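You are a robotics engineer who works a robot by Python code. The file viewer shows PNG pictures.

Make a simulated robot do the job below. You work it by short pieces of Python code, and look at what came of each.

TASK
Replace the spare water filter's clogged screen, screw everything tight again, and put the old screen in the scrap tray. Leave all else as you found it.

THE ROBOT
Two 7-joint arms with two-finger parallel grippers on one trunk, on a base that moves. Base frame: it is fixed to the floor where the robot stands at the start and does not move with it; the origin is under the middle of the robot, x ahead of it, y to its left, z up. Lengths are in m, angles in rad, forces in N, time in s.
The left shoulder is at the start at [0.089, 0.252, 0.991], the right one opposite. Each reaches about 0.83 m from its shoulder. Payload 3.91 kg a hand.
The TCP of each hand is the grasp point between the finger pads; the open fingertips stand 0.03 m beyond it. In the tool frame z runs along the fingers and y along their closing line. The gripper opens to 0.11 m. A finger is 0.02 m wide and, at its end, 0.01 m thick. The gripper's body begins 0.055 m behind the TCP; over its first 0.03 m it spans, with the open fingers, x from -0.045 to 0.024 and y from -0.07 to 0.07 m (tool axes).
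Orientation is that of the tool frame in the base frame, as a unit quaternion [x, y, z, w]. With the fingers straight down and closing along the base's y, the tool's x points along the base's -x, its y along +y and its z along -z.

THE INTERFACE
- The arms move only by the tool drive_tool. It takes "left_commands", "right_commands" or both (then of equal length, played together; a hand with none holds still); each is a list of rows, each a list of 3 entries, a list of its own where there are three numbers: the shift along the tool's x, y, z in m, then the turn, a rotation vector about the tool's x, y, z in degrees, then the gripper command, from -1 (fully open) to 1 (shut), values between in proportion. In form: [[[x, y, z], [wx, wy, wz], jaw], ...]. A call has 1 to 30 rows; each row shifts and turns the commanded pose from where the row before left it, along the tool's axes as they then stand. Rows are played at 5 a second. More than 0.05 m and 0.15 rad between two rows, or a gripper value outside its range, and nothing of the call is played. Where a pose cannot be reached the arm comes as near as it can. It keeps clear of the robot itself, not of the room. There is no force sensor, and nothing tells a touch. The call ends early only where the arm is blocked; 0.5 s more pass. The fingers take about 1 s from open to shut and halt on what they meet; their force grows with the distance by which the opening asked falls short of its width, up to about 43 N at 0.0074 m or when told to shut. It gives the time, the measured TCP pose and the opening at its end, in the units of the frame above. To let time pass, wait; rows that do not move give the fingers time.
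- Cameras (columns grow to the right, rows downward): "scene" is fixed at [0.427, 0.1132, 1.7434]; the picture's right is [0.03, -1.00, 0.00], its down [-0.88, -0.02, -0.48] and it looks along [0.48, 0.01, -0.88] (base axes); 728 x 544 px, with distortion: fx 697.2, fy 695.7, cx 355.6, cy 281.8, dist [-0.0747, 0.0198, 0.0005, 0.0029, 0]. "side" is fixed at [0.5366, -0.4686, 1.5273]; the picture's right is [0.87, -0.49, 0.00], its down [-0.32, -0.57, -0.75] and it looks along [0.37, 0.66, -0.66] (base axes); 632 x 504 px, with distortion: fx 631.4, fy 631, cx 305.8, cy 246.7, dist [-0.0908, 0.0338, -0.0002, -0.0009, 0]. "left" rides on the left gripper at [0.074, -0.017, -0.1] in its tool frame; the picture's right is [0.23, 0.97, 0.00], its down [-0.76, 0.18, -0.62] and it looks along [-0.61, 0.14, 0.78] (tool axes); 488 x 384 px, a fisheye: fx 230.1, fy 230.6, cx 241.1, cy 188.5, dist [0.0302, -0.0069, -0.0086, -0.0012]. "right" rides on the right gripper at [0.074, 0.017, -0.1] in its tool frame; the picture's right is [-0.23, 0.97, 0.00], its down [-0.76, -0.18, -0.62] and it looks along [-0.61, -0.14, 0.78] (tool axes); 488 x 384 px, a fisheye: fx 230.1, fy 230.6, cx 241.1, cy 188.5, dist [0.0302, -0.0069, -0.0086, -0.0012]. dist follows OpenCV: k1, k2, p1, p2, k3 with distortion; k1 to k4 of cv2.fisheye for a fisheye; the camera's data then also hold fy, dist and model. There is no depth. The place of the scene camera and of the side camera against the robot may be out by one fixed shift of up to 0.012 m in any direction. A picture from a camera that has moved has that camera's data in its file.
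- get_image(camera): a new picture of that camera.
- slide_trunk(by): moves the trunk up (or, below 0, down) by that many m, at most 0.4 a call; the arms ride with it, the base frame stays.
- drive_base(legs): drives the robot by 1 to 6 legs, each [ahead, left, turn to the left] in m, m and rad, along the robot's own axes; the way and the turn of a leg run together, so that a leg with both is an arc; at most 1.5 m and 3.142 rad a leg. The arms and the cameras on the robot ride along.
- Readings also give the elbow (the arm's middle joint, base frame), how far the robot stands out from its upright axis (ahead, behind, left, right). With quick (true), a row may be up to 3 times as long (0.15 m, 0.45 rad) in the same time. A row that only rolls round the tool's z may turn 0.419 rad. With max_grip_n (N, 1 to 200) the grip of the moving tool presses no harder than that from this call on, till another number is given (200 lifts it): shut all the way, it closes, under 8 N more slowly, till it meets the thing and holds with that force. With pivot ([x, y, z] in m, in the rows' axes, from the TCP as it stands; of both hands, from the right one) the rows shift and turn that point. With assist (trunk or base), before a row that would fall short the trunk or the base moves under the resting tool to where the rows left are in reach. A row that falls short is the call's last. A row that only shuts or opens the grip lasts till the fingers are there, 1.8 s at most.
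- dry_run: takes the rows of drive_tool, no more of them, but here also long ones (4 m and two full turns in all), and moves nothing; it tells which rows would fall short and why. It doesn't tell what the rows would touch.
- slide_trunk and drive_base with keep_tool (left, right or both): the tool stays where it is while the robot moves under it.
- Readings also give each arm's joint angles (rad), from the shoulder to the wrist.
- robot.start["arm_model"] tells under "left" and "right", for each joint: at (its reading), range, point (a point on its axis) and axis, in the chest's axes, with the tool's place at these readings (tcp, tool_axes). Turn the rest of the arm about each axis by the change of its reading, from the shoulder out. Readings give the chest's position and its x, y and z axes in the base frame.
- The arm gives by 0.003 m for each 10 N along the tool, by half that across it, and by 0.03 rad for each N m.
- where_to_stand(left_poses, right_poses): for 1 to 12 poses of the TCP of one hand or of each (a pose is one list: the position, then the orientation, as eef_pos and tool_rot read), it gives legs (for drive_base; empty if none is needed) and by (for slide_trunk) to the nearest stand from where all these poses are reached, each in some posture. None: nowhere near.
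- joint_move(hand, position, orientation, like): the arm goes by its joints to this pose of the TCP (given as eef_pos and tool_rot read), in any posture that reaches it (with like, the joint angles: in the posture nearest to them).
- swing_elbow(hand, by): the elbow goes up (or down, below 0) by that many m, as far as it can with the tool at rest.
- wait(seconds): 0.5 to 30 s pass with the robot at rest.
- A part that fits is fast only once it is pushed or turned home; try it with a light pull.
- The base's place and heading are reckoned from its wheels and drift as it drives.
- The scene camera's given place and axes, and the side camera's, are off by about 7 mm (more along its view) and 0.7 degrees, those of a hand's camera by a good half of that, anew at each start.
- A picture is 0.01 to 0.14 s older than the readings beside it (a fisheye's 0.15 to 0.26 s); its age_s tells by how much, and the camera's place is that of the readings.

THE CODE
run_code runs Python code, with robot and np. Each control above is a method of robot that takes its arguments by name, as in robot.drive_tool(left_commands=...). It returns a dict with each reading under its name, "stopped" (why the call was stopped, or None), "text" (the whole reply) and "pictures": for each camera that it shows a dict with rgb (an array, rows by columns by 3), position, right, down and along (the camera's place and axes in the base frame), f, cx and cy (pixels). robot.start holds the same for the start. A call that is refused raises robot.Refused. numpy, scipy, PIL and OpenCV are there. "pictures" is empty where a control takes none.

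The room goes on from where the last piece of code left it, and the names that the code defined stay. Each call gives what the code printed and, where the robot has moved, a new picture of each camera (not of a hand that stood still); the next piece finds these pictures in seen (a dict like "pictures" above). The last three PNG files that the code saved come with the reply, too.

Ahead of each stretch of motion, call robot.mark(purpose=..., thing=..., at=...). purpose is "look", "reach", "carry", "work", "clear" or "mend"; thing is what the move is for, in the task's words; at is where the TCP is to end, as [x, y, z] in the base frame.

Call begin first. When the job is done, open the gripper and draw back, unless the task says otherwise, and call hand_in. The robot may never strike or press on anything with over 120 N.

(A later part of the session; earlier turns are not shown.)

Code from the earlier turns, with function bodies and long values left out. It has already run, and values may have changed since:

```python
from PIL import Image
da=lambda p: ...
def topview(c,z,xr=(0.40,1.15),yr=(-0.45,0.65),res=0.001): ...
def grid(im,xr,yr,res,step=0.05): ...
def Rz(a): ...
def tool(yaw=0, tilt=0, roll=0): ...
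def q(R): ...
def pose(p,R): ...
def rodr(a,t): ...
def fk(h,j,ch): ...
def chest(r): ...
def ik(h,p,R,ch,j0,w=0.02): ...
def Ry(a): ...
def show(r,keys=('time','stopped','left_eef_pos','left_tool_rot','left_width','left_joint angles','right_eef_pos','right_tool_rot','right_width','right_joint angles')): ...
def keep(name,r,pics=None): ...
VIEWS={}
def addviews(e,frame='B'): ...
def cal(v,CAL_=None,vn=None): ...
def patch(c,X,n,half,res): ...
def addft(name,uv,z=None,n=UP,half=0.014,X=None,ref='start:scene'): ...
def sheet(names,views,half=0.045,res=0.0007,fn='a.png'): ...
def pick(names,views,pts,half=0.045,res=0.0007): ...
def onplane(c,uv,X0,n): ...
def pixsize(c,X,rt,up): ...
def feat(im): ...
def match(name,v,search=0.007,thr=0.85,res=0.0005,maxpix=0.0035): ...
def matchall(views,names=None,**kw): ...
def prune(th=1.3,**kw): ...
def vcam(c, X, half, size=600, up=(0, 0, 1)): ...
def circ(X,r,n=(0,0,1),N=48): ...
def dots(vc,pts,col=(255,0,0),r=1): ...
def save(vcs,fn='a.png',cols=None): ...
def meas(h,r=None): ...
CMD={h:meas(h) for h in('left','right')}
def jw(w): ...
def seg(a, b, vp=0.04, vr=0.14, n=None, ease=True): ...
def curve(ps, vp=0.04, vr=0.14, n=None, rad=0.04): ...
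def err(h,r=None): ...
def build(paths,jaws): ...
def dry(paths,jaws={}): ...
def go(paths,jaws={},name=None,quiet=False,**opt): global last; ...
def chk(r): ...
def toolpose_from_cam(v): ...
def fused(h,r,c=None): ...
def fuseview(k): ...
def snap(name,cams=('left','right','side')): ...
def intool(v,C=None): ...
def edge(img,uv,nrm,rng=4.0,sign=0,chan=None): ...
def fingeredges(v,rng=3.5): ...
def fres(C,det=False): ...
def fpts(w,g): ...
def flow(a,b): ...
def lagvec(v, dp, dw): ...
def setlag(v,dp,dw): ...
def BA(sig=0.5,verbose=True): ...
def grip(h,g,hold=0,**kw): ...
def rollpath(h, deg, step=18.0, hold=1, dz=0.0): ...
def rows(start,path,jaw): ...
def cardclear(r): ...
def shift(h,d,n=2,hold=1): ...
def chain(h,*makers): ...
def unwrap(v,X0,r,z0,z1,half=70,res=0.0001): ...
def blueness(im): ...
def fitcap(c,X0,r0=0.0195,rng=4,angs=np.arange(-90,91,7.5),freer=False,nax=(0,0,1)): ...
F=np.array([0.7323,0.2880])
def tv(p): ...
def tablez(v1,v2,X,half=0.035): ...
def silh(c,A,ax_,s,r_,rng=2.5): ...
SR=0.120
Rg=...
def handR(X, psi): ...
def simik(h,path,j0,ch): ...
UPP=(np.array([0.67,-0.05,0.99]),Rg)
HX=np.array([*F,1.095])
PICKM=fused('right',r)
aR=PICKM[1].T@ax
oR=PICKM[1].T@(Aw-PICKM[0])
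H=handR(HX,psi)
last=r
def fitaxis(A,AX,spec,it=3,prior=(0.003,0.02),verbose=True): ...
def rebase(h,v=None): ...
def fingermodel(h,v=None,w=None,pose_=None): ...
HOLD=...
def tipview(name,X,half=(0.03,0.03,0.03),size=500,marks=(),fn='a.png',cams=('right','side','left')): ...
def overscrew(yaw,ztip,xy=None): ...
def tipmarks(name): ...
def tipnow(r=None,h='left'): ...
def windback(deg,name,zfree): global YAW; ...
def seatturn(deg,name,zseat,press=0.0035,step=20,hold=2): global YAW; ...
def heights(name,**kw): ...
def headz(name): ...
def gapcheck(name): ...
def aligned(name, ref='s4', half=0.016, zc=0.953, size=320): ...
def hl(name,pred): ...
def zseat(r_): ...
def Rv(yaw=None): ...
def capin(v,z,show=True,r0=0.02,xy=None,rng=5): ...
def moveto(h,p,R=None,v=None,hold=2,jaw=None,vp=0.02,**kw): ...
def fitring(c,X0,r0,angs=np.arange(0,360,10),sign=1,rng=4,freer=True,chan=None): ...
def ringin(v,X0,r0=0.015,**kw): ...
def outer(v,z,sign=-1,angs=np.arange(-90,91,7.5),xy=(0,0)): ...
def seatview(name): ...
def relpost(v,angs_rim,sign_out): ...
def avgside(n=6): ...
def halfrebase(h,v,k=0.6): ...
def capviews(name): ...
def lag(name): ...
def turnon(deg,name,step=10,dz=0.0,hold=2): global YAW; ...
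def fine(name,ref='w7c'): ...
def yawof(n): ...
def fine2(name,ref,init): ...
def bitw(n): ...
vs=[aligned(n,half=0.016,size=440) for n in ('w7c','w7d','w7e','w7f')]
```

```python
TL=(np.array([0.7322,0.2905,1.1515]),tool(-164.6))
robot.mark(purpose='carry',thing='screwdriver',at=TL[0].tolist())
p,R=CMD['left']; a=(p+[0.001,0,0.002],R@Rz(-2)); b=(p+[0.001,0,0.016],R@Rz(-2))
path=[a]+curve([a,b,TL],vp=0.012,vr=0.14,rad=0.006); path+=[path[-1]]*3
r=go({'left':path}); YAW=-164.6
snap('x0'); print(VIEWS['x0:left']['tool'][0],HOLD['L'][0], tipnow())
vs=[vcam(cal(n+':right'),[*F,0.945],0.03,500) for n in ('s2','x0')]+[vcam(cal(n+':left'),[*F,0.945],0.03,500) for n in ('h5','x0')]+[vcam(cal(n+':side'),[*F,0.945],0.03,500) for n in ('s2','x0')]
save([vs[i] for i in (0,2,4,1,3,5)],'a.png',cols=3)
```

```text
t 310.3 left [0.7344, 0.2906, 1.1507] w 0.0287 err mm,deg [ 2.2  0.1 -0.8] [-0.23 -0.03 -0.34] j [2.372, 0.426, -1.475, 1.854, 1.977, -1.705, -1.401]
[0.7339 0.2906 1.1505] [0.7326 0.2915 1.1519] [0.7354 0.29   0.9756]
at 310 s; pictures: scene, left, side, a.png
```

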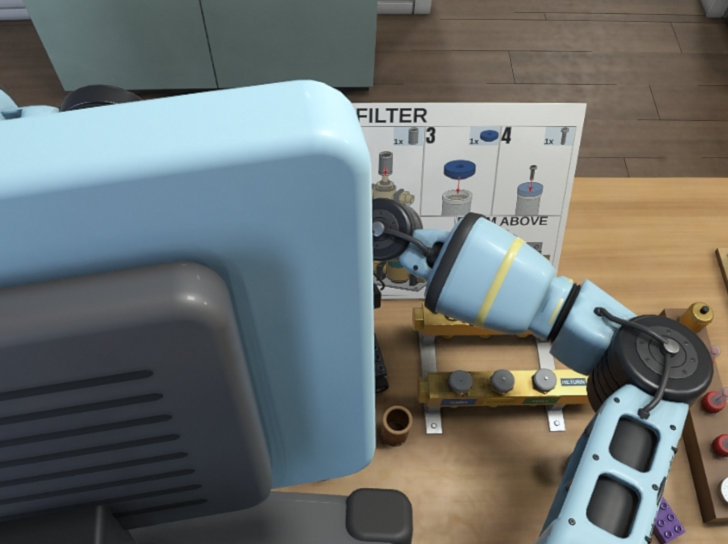

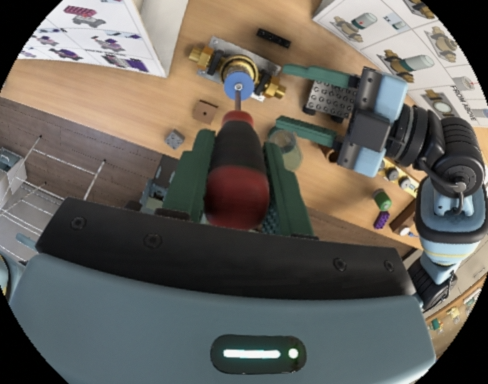

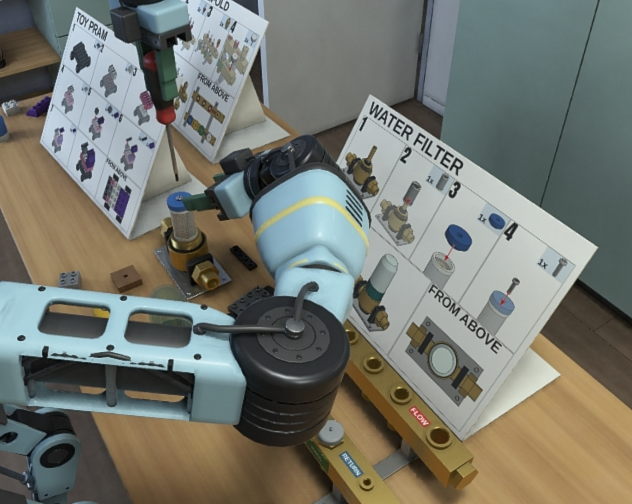

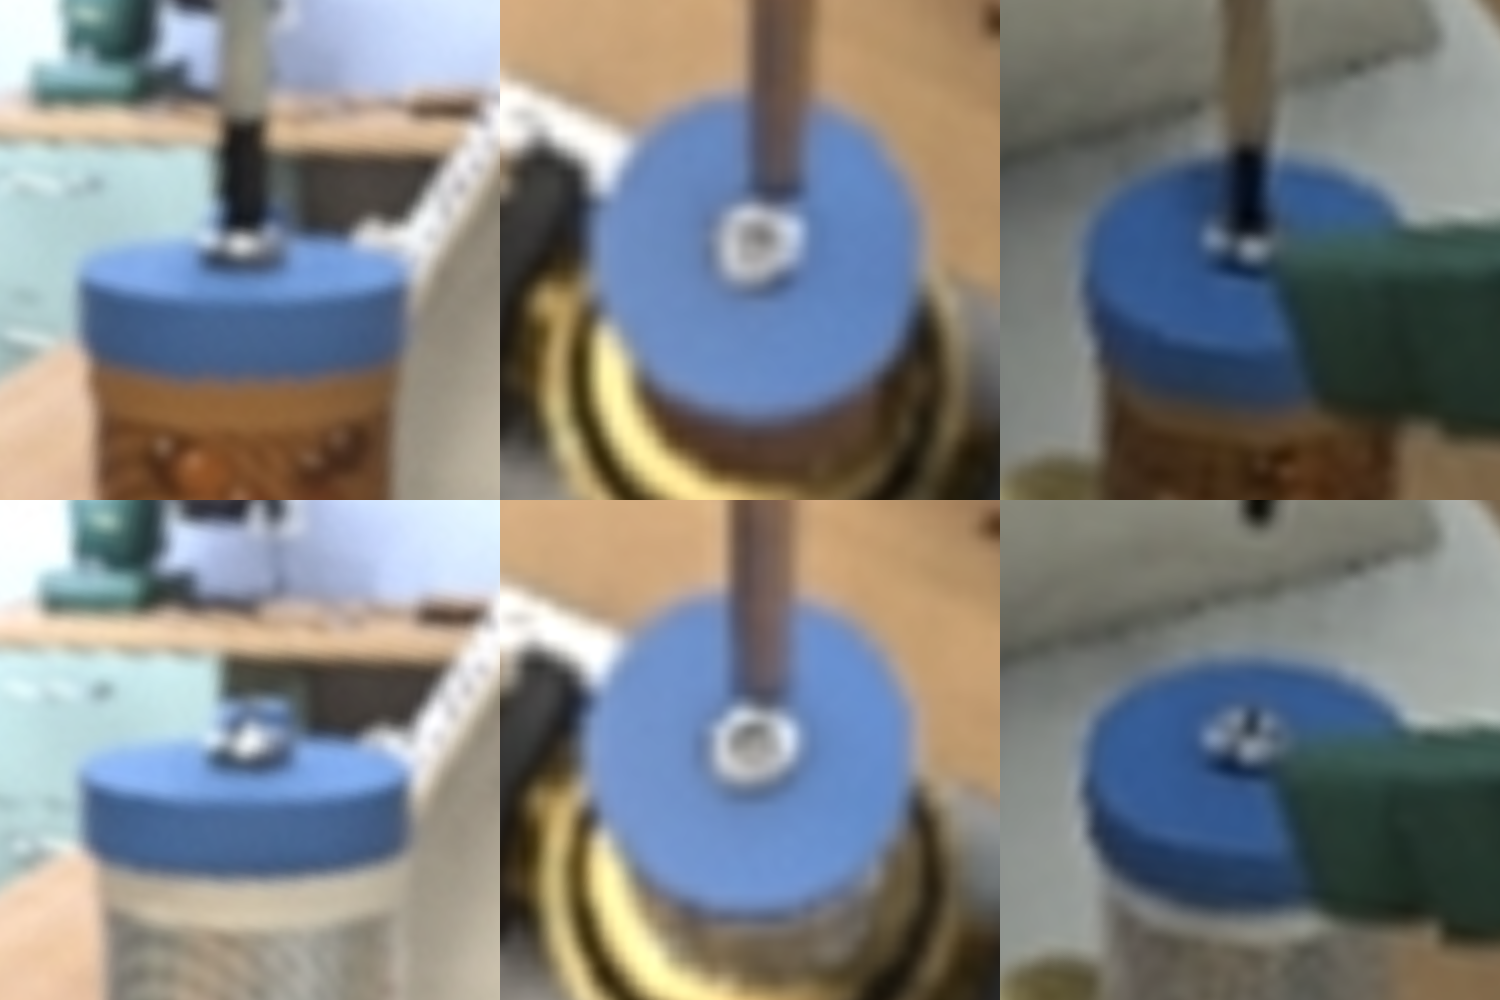

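```python
TR=(HOLD['R'][0]+VIEWS['x0:left']['tool'][0]-HOLD['L'][0]+[-0.0005,0,0],H[1])
robot.mark(purpose='reach',thing='screwdriver',at=TR[0].round(4).tolist())
pre=(TR[0]-0.055*TR[1][:,2],TR[1])
path=curve([CMD['right'],pre,TR],vp=0.022,vr=0.12,rad=0.025); path+=[path[-1]]*3
dry({'right':path}); r=go({'right':path},max_grip_n=200)
snap('x1'); 
for h in ('left','right'): print(h,VIEWS['x1:'+h]['tool'][0])
print('rel now',(VIEWS['x1:right']['tool'][0]-VIEWS['x1:left']['tool'][0]).round(4),'then',(HOLD['R'][0]-HOLD['L'][0]).round(4))
Image.fromarray(np.vstack([np.hstack([VIEWS[n+':right']['c']['rgb'],VIEWS[n+':left']['c']['rgb']]) for n in ('h4','x1')])).resize((1464,1152)).save('a.png')
```

```text
12 rows: every row is in reach
t 312.8 right [0.7398, 0.2718, 1.097] w 0.0559 err mm,deg [-0.06  2.16 -0.73] [ 0.18  0.13 -0.17] j [1.628, 0.6, -1.297, 1.887, -0.569, 0.644, 1.906]
left [0.7339 0.2906 1.1505]
right [0.7399 0.2715 1.0973]
rel now [ 0.006  -0.019  -0.0531] then [ 0.0065 -0.0209 -0.0528]
at 313 s; pictures: scene, right, side, a.png
```

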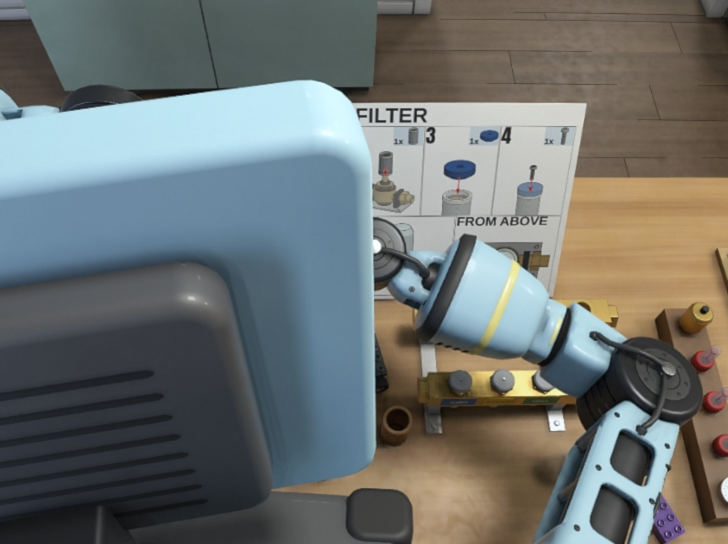

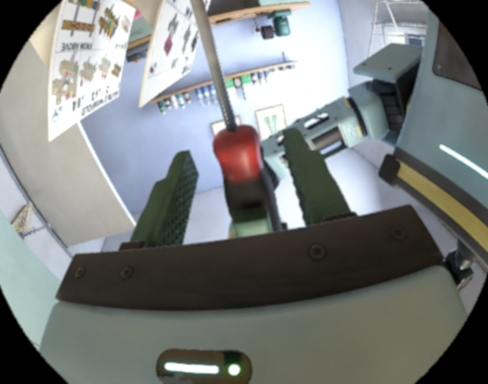

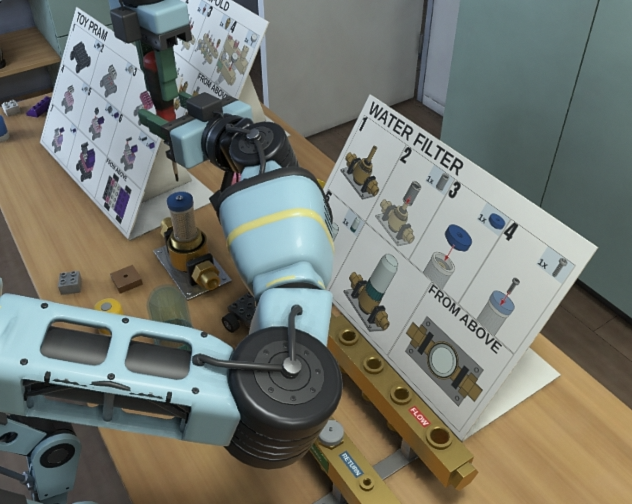

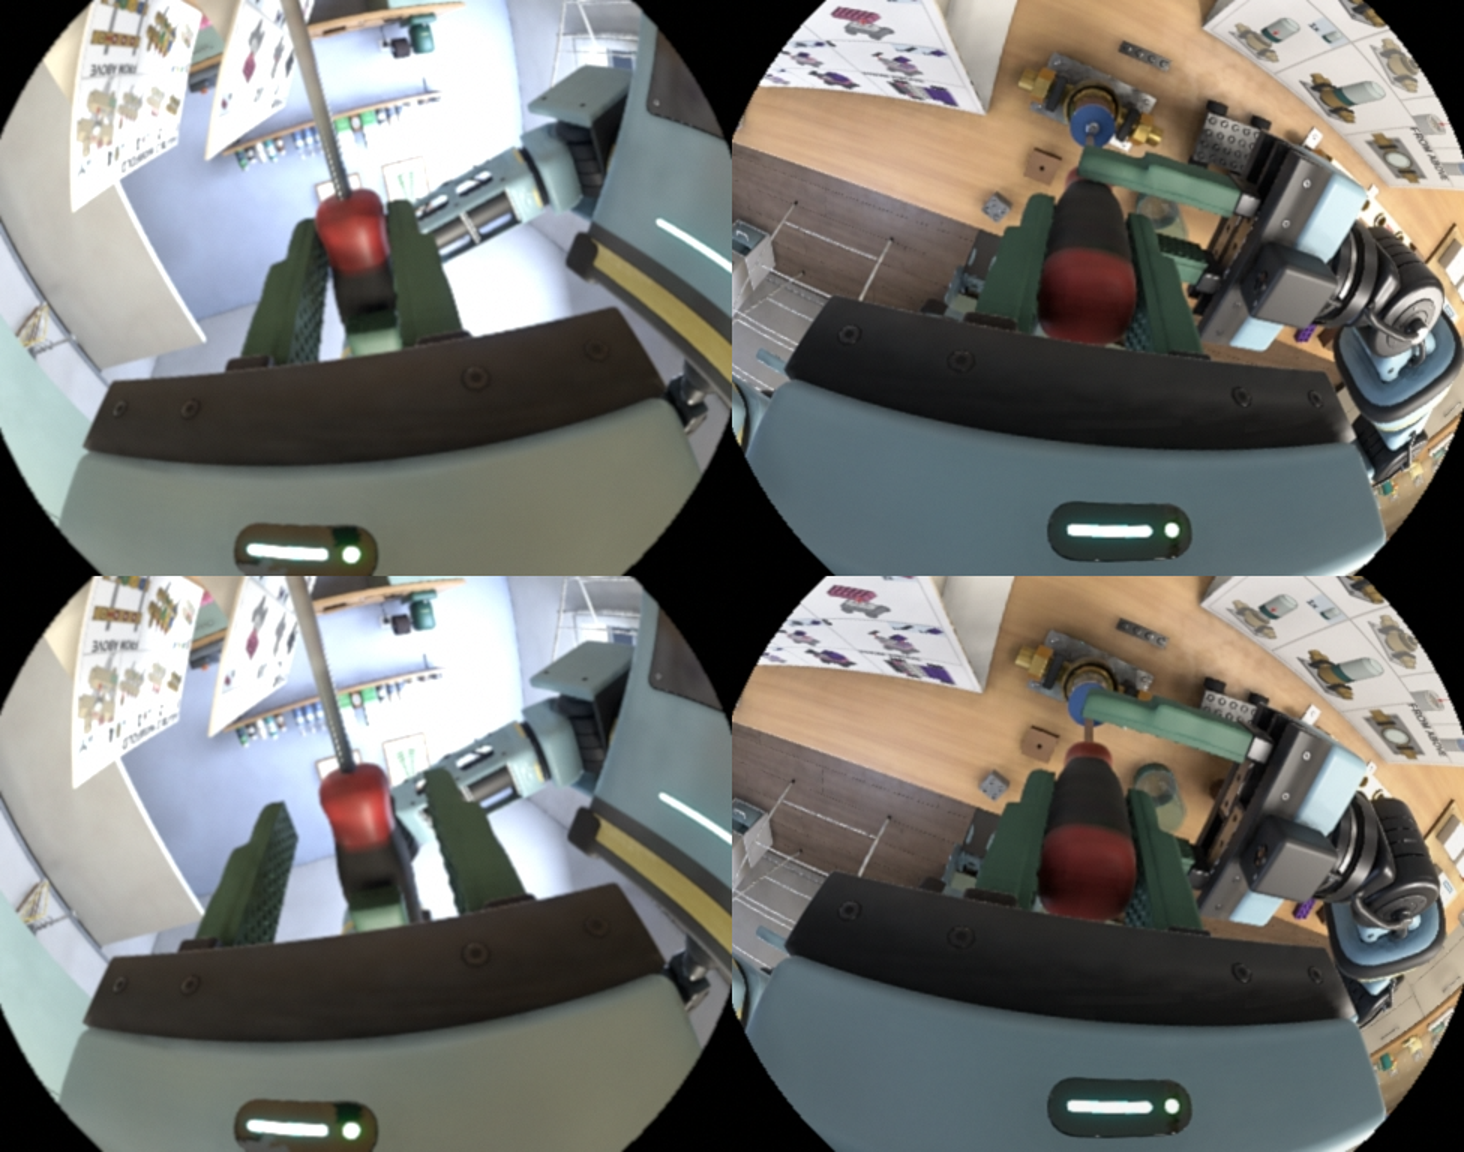

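```python
p,R=CMD['right']; T=(p-0.0012*R[:,2],R)
r=go({'right':[T]*6},{'right':1.0},max_grip_n=200)
snap('x2')
print('rel now',(VIEWS['x2:right']['tool'][0]-VIEWS['x2:left']['tool'][0]).round(4),'then',(HOLD['R'][0]-HOLD['L'][0]).round(4), r['left_width'],r['right_width'],VIEWS['h4:right']['r']['right_width'])
Image.fromarray(np.vstack([np.hstack([VIEWS[n+':right']['c']['rgb'],VIEWS[n+':left']['c']['rgb']]) for n in ('h4','x2')])).resize((1464,1152)).save('a.png')
```

```text
t 314.1 right [0.7412, 0.2685, 1.097] w 0.0263 err mm,deg [ 1.03  0.02 -0.81] [0.19 0.03 0.17] j [1.627, 0.604, -1.293, 1.887, -0.567, 0.649, 1.902]
rel now [ 0.0062 -0.0221 -0.0527] then [ 0.0065 -0.0209 -0.0528] 0.0287 0.0263 0.026
at 314 s; pictures: scene, right, side, a.png
```

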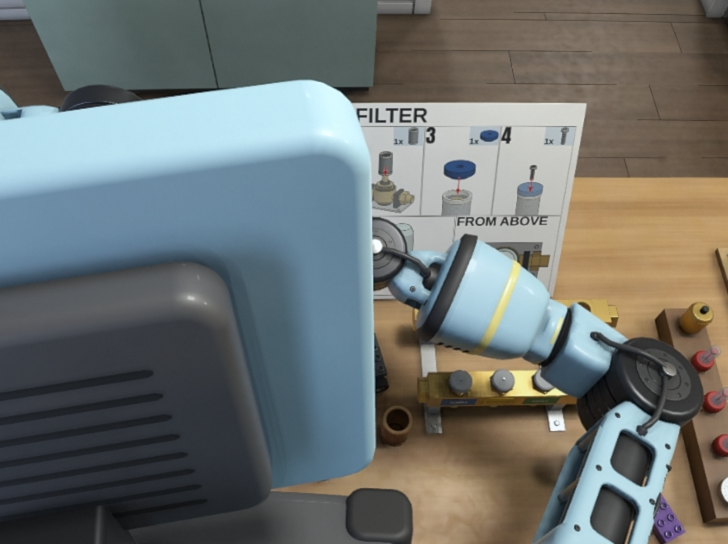

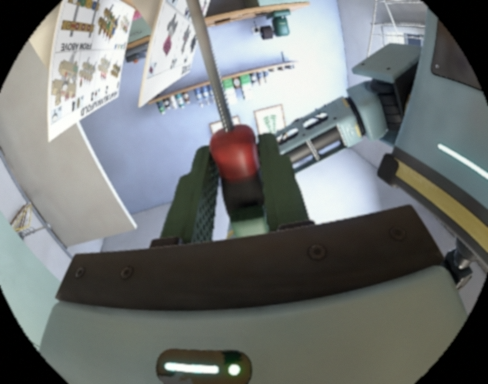

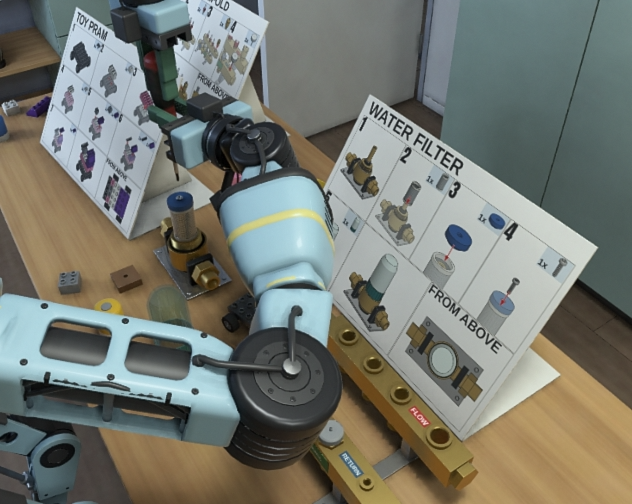

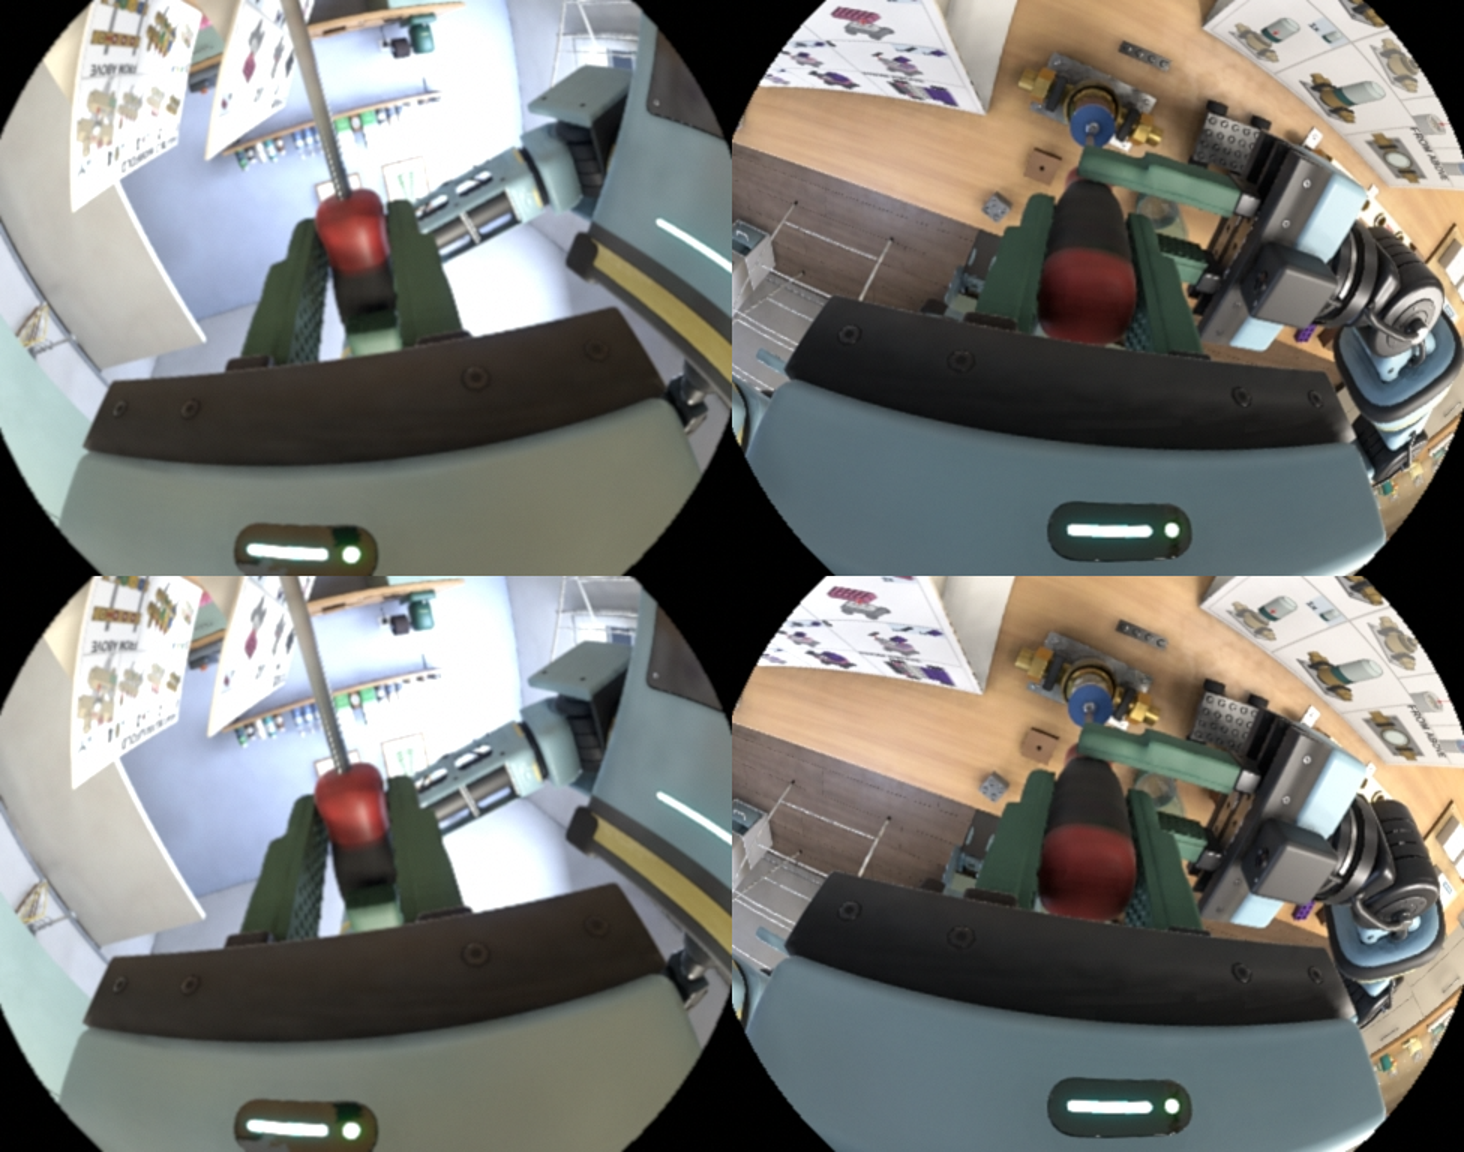

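```python
j0=np.array(last['right_joint angles']); ch=chest(last)
j1,ep,er=ik('right',UPP[0],UPP[1],ch,[2.11,1.23,-1.67,2.43,-1.565,1.52,-0.66]); print(j1.round(2),ep,er)
tipR=oR-aR*0.12; buttR=oR+aR*0.086
for t in np.linspace(0,1,11):
    p,R,pts,_=fk('right',j0+(j1-j0)*t,ch); print(round(t,1),'tcp',p.round(3),'tip',(p+R@tipR).round(3),'butt',(p+R@buttR).round(3),'cam',(p+R@[0.074,0.017,-0.1]).round(3),'elb',pts[3].round(3),'wr',pts[5].round(3))
print(VIEWS['r4:right']['tool'],VIEWS['r4:right']['r']['right_joint angles'],VIEWS['r3:right']['tool'][0],VIEWS['r2:right']['tool'][0],VIEWS['h1:left']['tool'][0],VIEWS['h1:right']['tool'][0],VIEWS['h2:left']['tool'][0])
```

```text
[ 2.12  1.23 -1.66  2.43 -1.56  1.53 -0.66] 3.312038536322472e-07 4.1267145790667867e-07
0.0 tcp [0.74  0.269 1.098] tip [0.735 0.287 0.975] butt [0.734 0.286 1.181] cam [0.751 0.164 1.03 ] elb [ 0.657 -0.19   1.071] wr [0.79  0.086 1.109]
0.1 tcp [0.722 0.247 1.082] tip [0.761 0.263 0.964] butt [0.685 0.264 1.156] cam [0.767 0.143 1.028] elb [ 0.651 -0.208  1.087] wr [0.781 0.07  1.119]
0.2 tcp [0.708 0.222 1.064] tip [0.782 0.241 0.966] butt [0.645 0.234 1.12 ] cam [0.781 0.124 1.034] elb [ 0.642 -0.224  1.102] wr [0.772 0.055 1.129]
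0.3 tcp [0.696 0.193 1.047] tip [0.795 0.224 0.976] butt [0.618 0.195 1.078] cam [0.79  0.109 1.047] elb [ 0.632 -0.241  1.117] wr [0.761 0.039 1.138]
0.4 tcp [0.688 0.161 1.03 ] tip [0.795 0.21  0.989] butt [0.605 0.149 1.037] cam [0.791 0.097 1.063] elb [ 0.621 -0.256  1.13 ] wr [0.749 0.024 1.146]
0.5 tcp [0.683 0.128 1.015] tip [0.784 0.198 1.   ] butt [0.605 0.098 1.002] cam [0.783 0.088 1.079] elb [ 0.607 -0.27   1.143] wr [0.737 0.009 1.154]
0.6 tcp [0.679 0.093 1.003] tip [0.763 0.184 1.005] butt [0.615 0.044 0.976] cam [0.767 0.08  1.091] elb [ 0.592 -0.284  1.154] wr [ 0.723 -0.005  1.16 ]
0.7 tcp [0.676 0.056 0.995] tip [0.735 0.166 1.003] butt [ 0.633 -0.008  0.961] cam [0.745 0.071 1.099] elb [ 0.576 -0.297  1.163] wr [ 0.709 -0.018  1.166]
0.8 tcp [0.675 0.02  0.989] tip [0.702 0.142 0.994] butt [ 0.654 -0.055  0.957] cam [0.719 0.06  1.1  ] elb [ 0.558 -0.308  1.171] wr [ 0.693 -0.031  1.172]
0.9 tcp [ 0.673 -0.016  0.988] tip [0.669 0.109 0.98 ] butt [ 0.676 -0.096  0.963] cam [0.69  0.044 1.097] elb [ 0.54  -0.319  1.177] wr [ 0.677 -0.042  1.176]
1.0 tcp [ 0.67 -0.05  0.99] tip [0.638 0.068 0.964] butt [ 0.695 -0.13   0.977] cam [0.66  0.024 1.091] elb [ 0.52  -0.328  1.181] wr [ 0.66  -0.053  1.18 ]
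(array([ 0.6696, -0.0515,  0.9918]), array([[-0.2831,  0.9577,  0.051 ],
       [ 0.9591,  0.2828,  0.0132],
       [-0.0018,  0.0526, -0.9986]])) [2.108, 1.232, -1.662, 2.431, -1.564, 1.527, -0.663] [ 0.6407 -0.0544  0.835 ] [ 0.6407 -0.0545  0.835 ] [0.7332 0.287  1.2278] [0.7393 0.2713 1.0994] [0.73   0.2941 1.1533]
at 314 s; pictures: none, as the robot has not moved
```

```python
p,R=CMD['left']; U=(np.array([0.7322,0.2905,1.228]),R)
robot.mark(purpose='clear',thing='screwdriver',at=U[0].tolist())
up=seg((p,R),U,vp=0.025); path=[(p,R)]*3+up
jaws=[jw(0.048)]*5+[jw(0.078)]*(len(path)-5)
r=go({'left':path},{'left':jaws})
snap('x3',('right',)); print(r['right_width'])
if abs(r['right_width']-0.026)<0.002:
    robot.mark(purpose='carry',thing='screwdriver',at=[0.6407,-0.0548,0.836])
    r=robot.joint_move(hand='right',position=UPP[0].tolist(),orientation=q(UPP[1]),like=j1.round(3).tolist()); last=r; CMD['right']=UPP
    print(r['text']); snap('x4'); print(err('right'))
    Image.fromarray(np.hstack([VIEWS[n+':right']['c']['rgb'] for n in ('r4','x4')])).resize((1952,768)).save('a.png')
```

```text
t 316.2 left [0.7341, 0.29, 1.227] w 0.0776 err mm,deg [ 1.9 -0.5 -1. ] [-0.26  0.2  -0.34] j [2.506, 0.382, -1.424, 1.684, 2.105, -1.827, -1.464]
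0.0263
time: 320.9
left_eef_pos: [0.734, 0.2898, 1.227]
left_tool_rot: [0.991, 0.13, -0.002, 0.002]
left_width: 0.0776
left_joint angles: [2.499, 0.382, -1.428, 1.688, 2.101, -1.822, -1.464]
left_elbow: [0.6628, 0.5769, 1.3248]
right_eef_pos: [0.6704, -0.0499, 0.9899]
right_tool_rot: [0.601, 0.799, 0.023, 0.017]
right_width: 0.0263
right_joint angles: [2.039, 1.234, -1.569, 2.435, -1.567, 1.557, -0.656]
right_elbow: [0.5198, -0.3273, 1.1731]
trunk travel left (down, up): [-0.426, 0.089]
robot x, y, heading: [0.326, 0.228, -0.007]
stands out: [0.499, 0.28, 0.413, 0.618]
chest position: [0.3665, 0.2289, 1.173]
chest axes: [[0.9139, -0.0039, -0.4058], [0.0043, 1.0, 0.0], [0.4058, -0.0018, 0.9139]]
(array([ 0.4,  0.1, -0.1]), array([ 0.1037, -0.2583, -0.2248]))
at 321 s; pictures: scene, right, left, side, a.png
```

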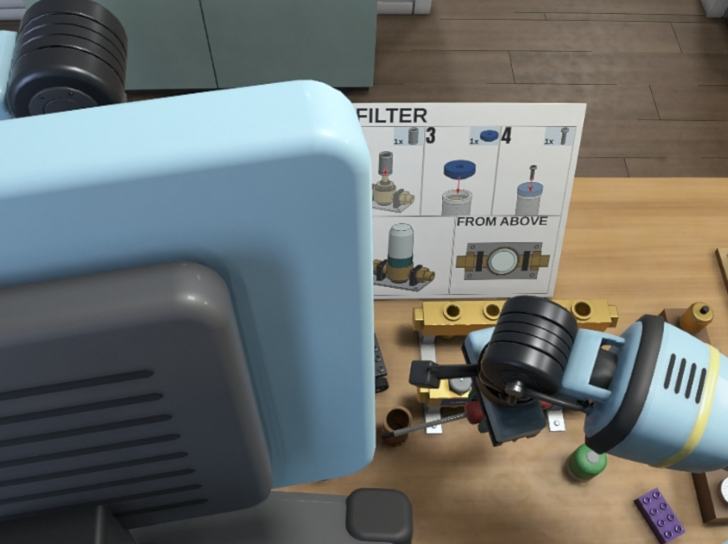

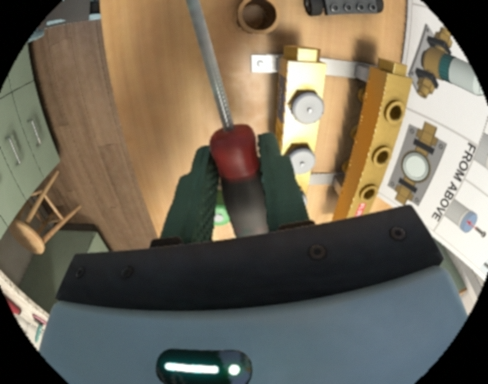

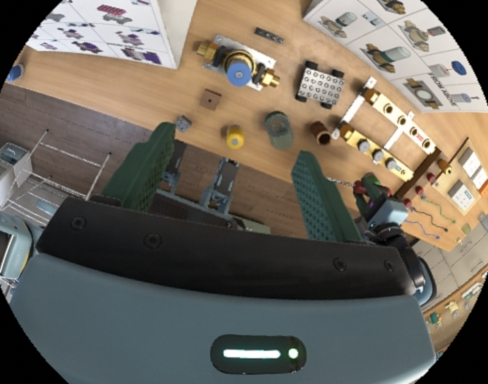

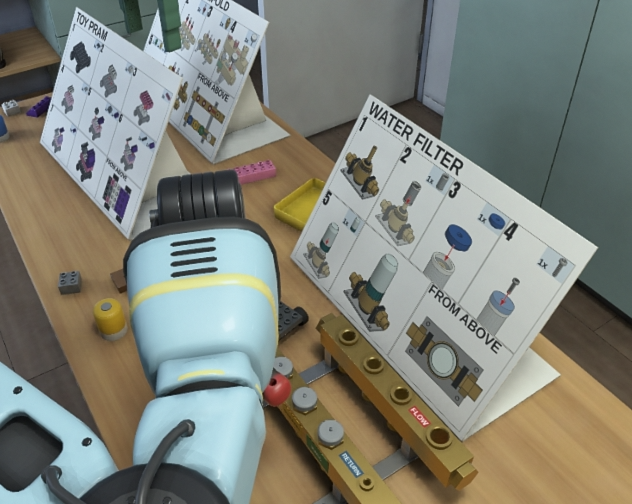

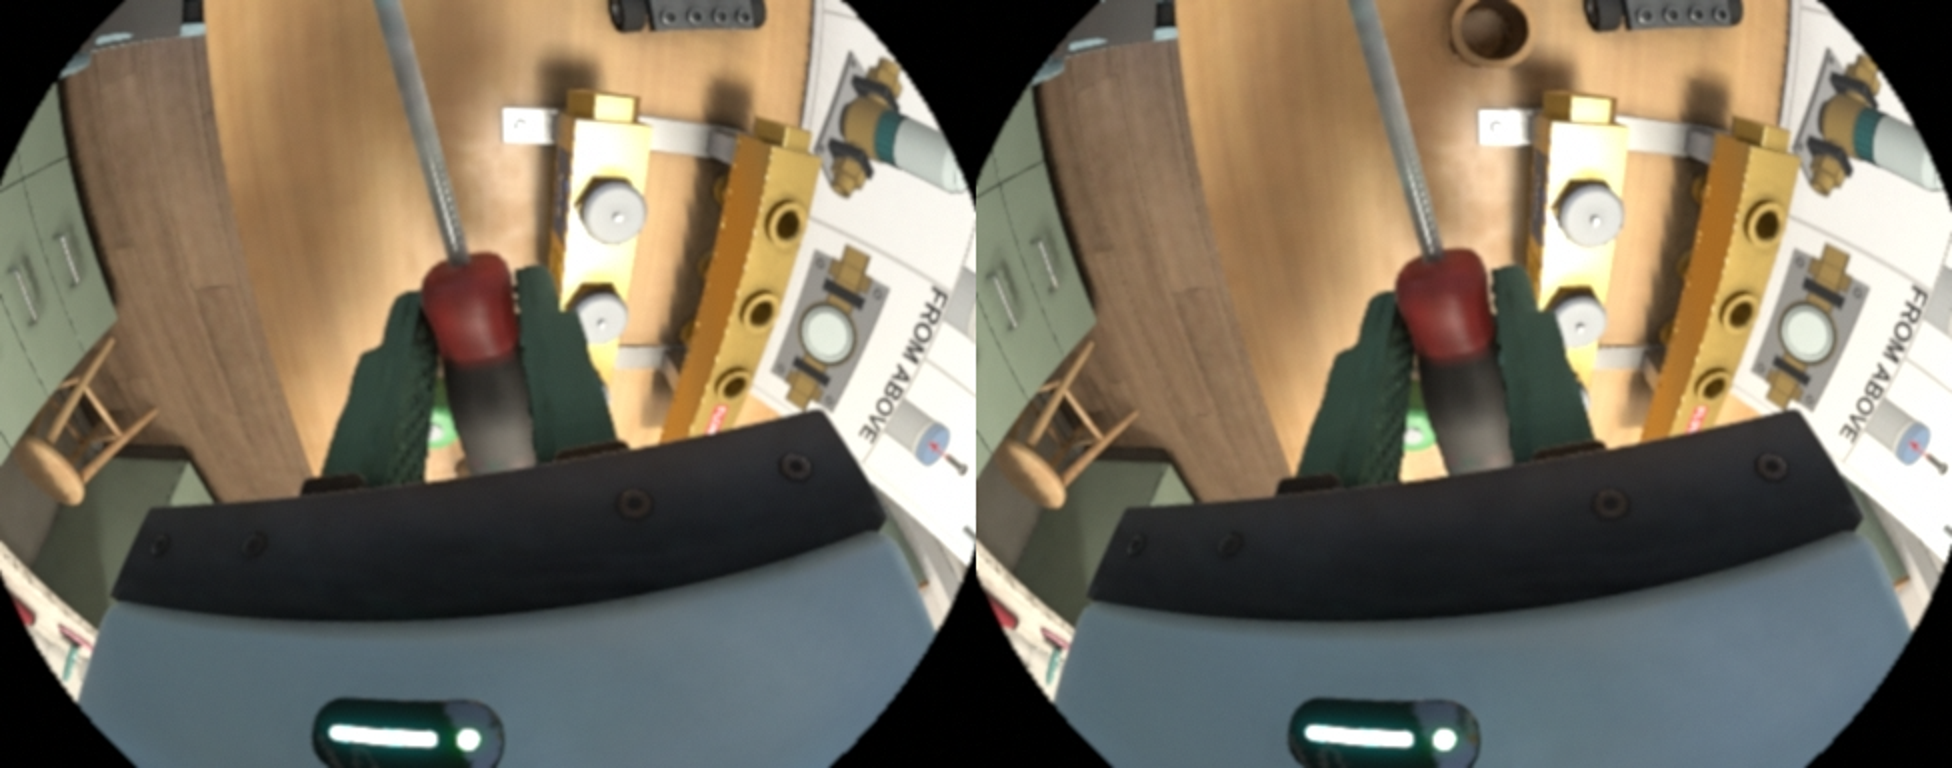

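```python
P=(np.array([0.6407,-0.0548,0.838]),Rg)
path=curve([CMD['right'],(P[0]+[-0.002,0,0.085],Rg),P],vp=0.022,rad=0.02); path+=[path[-1]]*3
dry({'right':path}); r=go({'right':path}); snap('x5',('right','side')); print(VIEWS['x5:right']['tool'][0])
Image.fromarray(np.hstack([VIEWS[n+':right']['c']['rgb'] for n in ('r3','x5')])).resize((1952,768)).save('a.png')
```

```text
12 rows: every row is in reach
t 323.4 right [0.6398, -0.0555, 0.8371] w 0.0263 err mm,deg [-0.9 -0.7 -0.9] [ 0.01 -0.19 -0.23] j [1.712, 1.232, -1.82, 2.414, -2.075, 1.281, -0.588]
[ 0.6406 -0.0553  0.8375]
at 323 s; pictures: scene, right, side, a.png
```

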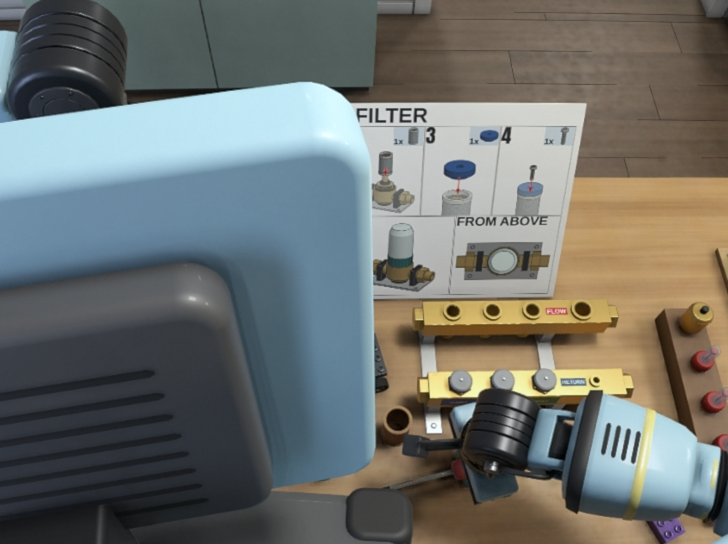

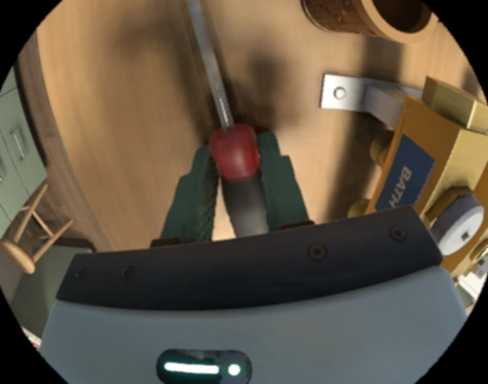

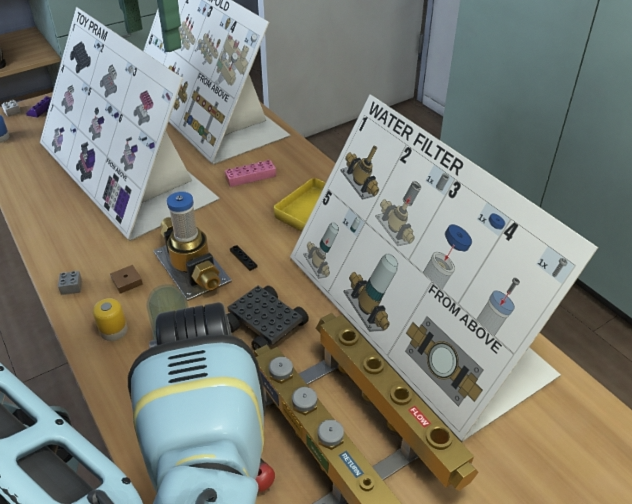

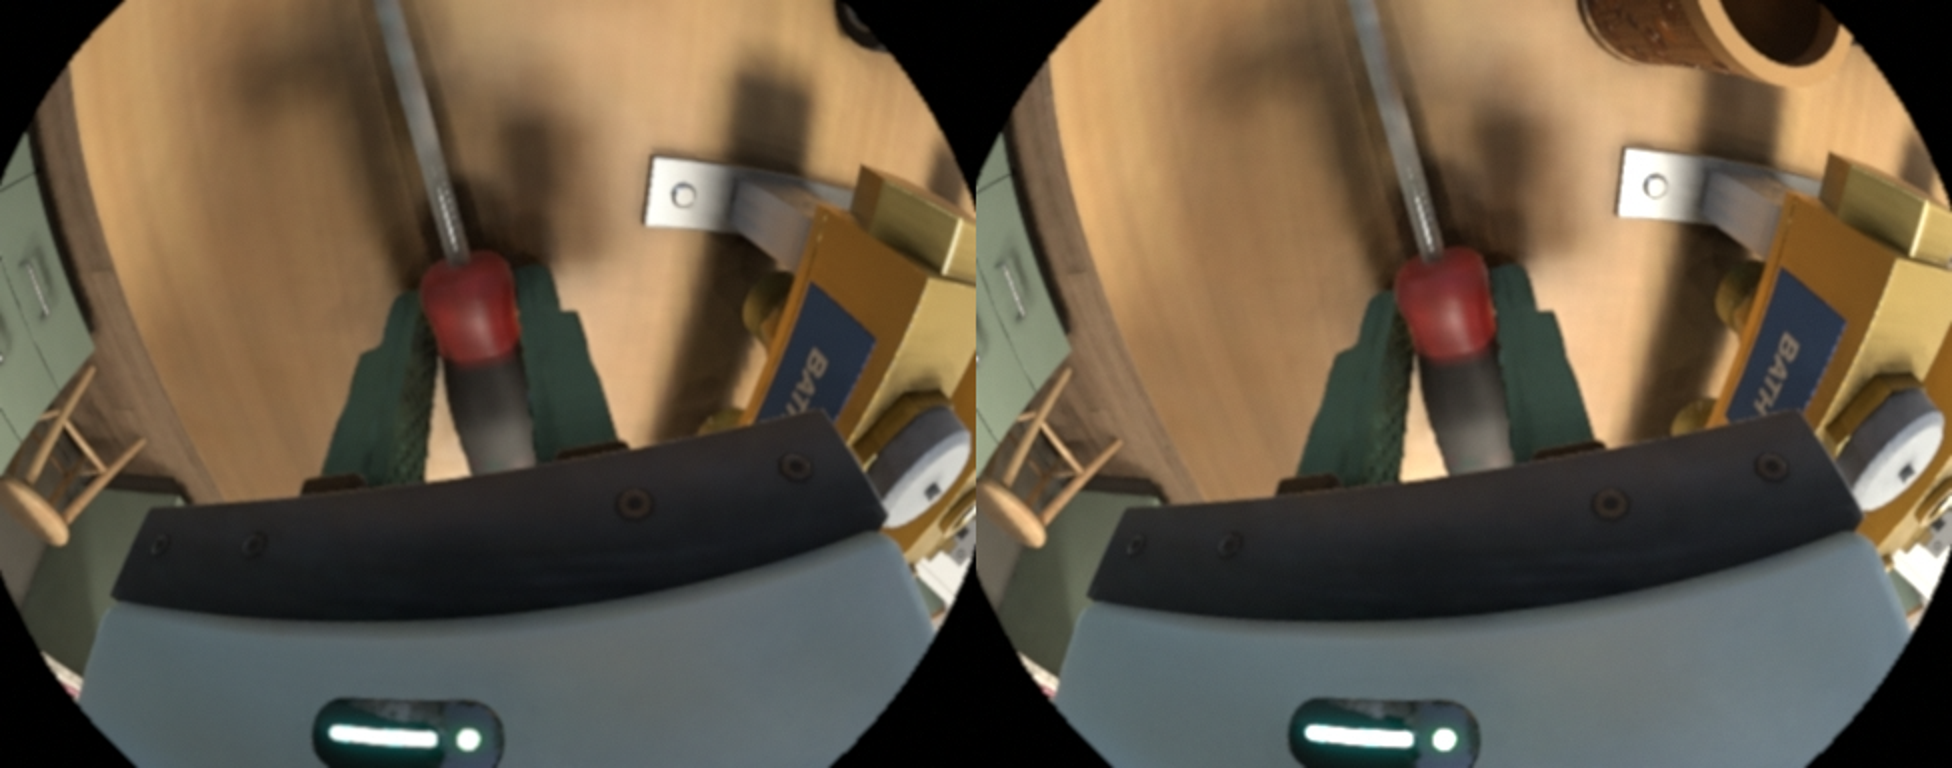

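```python
path=shift('right',[0,0.0003,-0.0025],n=2,hold=1); n0=len(path); path+=[path[-1]]*6
jaws=[1.0]*n0+[jw(0.030),jw(0.036),jw(0.044)]+[jw(0.046)]*3
r=go({'right':path},{'right':jaws}); snap('x6',('right','side')); print(VIEWS['x6:right']['tool'][0])
Image.fromarray(np.hstack([VIEWS[n+':right']['c']['rgb'] for n in ('r2','x6')])).resize((1952,768)).save('a.png')
```

```text
t 325.8 right [0.6411, -0.055, 0.8348] w 0.0458 err mm,deg [ 0.4 -0.5 -0.7] [ 0.01 -0.19 -0.23] j [1.707, 1.23, -1.822, 2.41, -2.08, 1.278, -0.588]
[ 0.6414 -0.0551  0.8354]
at 326 s; pictures: scene, right, side, a.png
```

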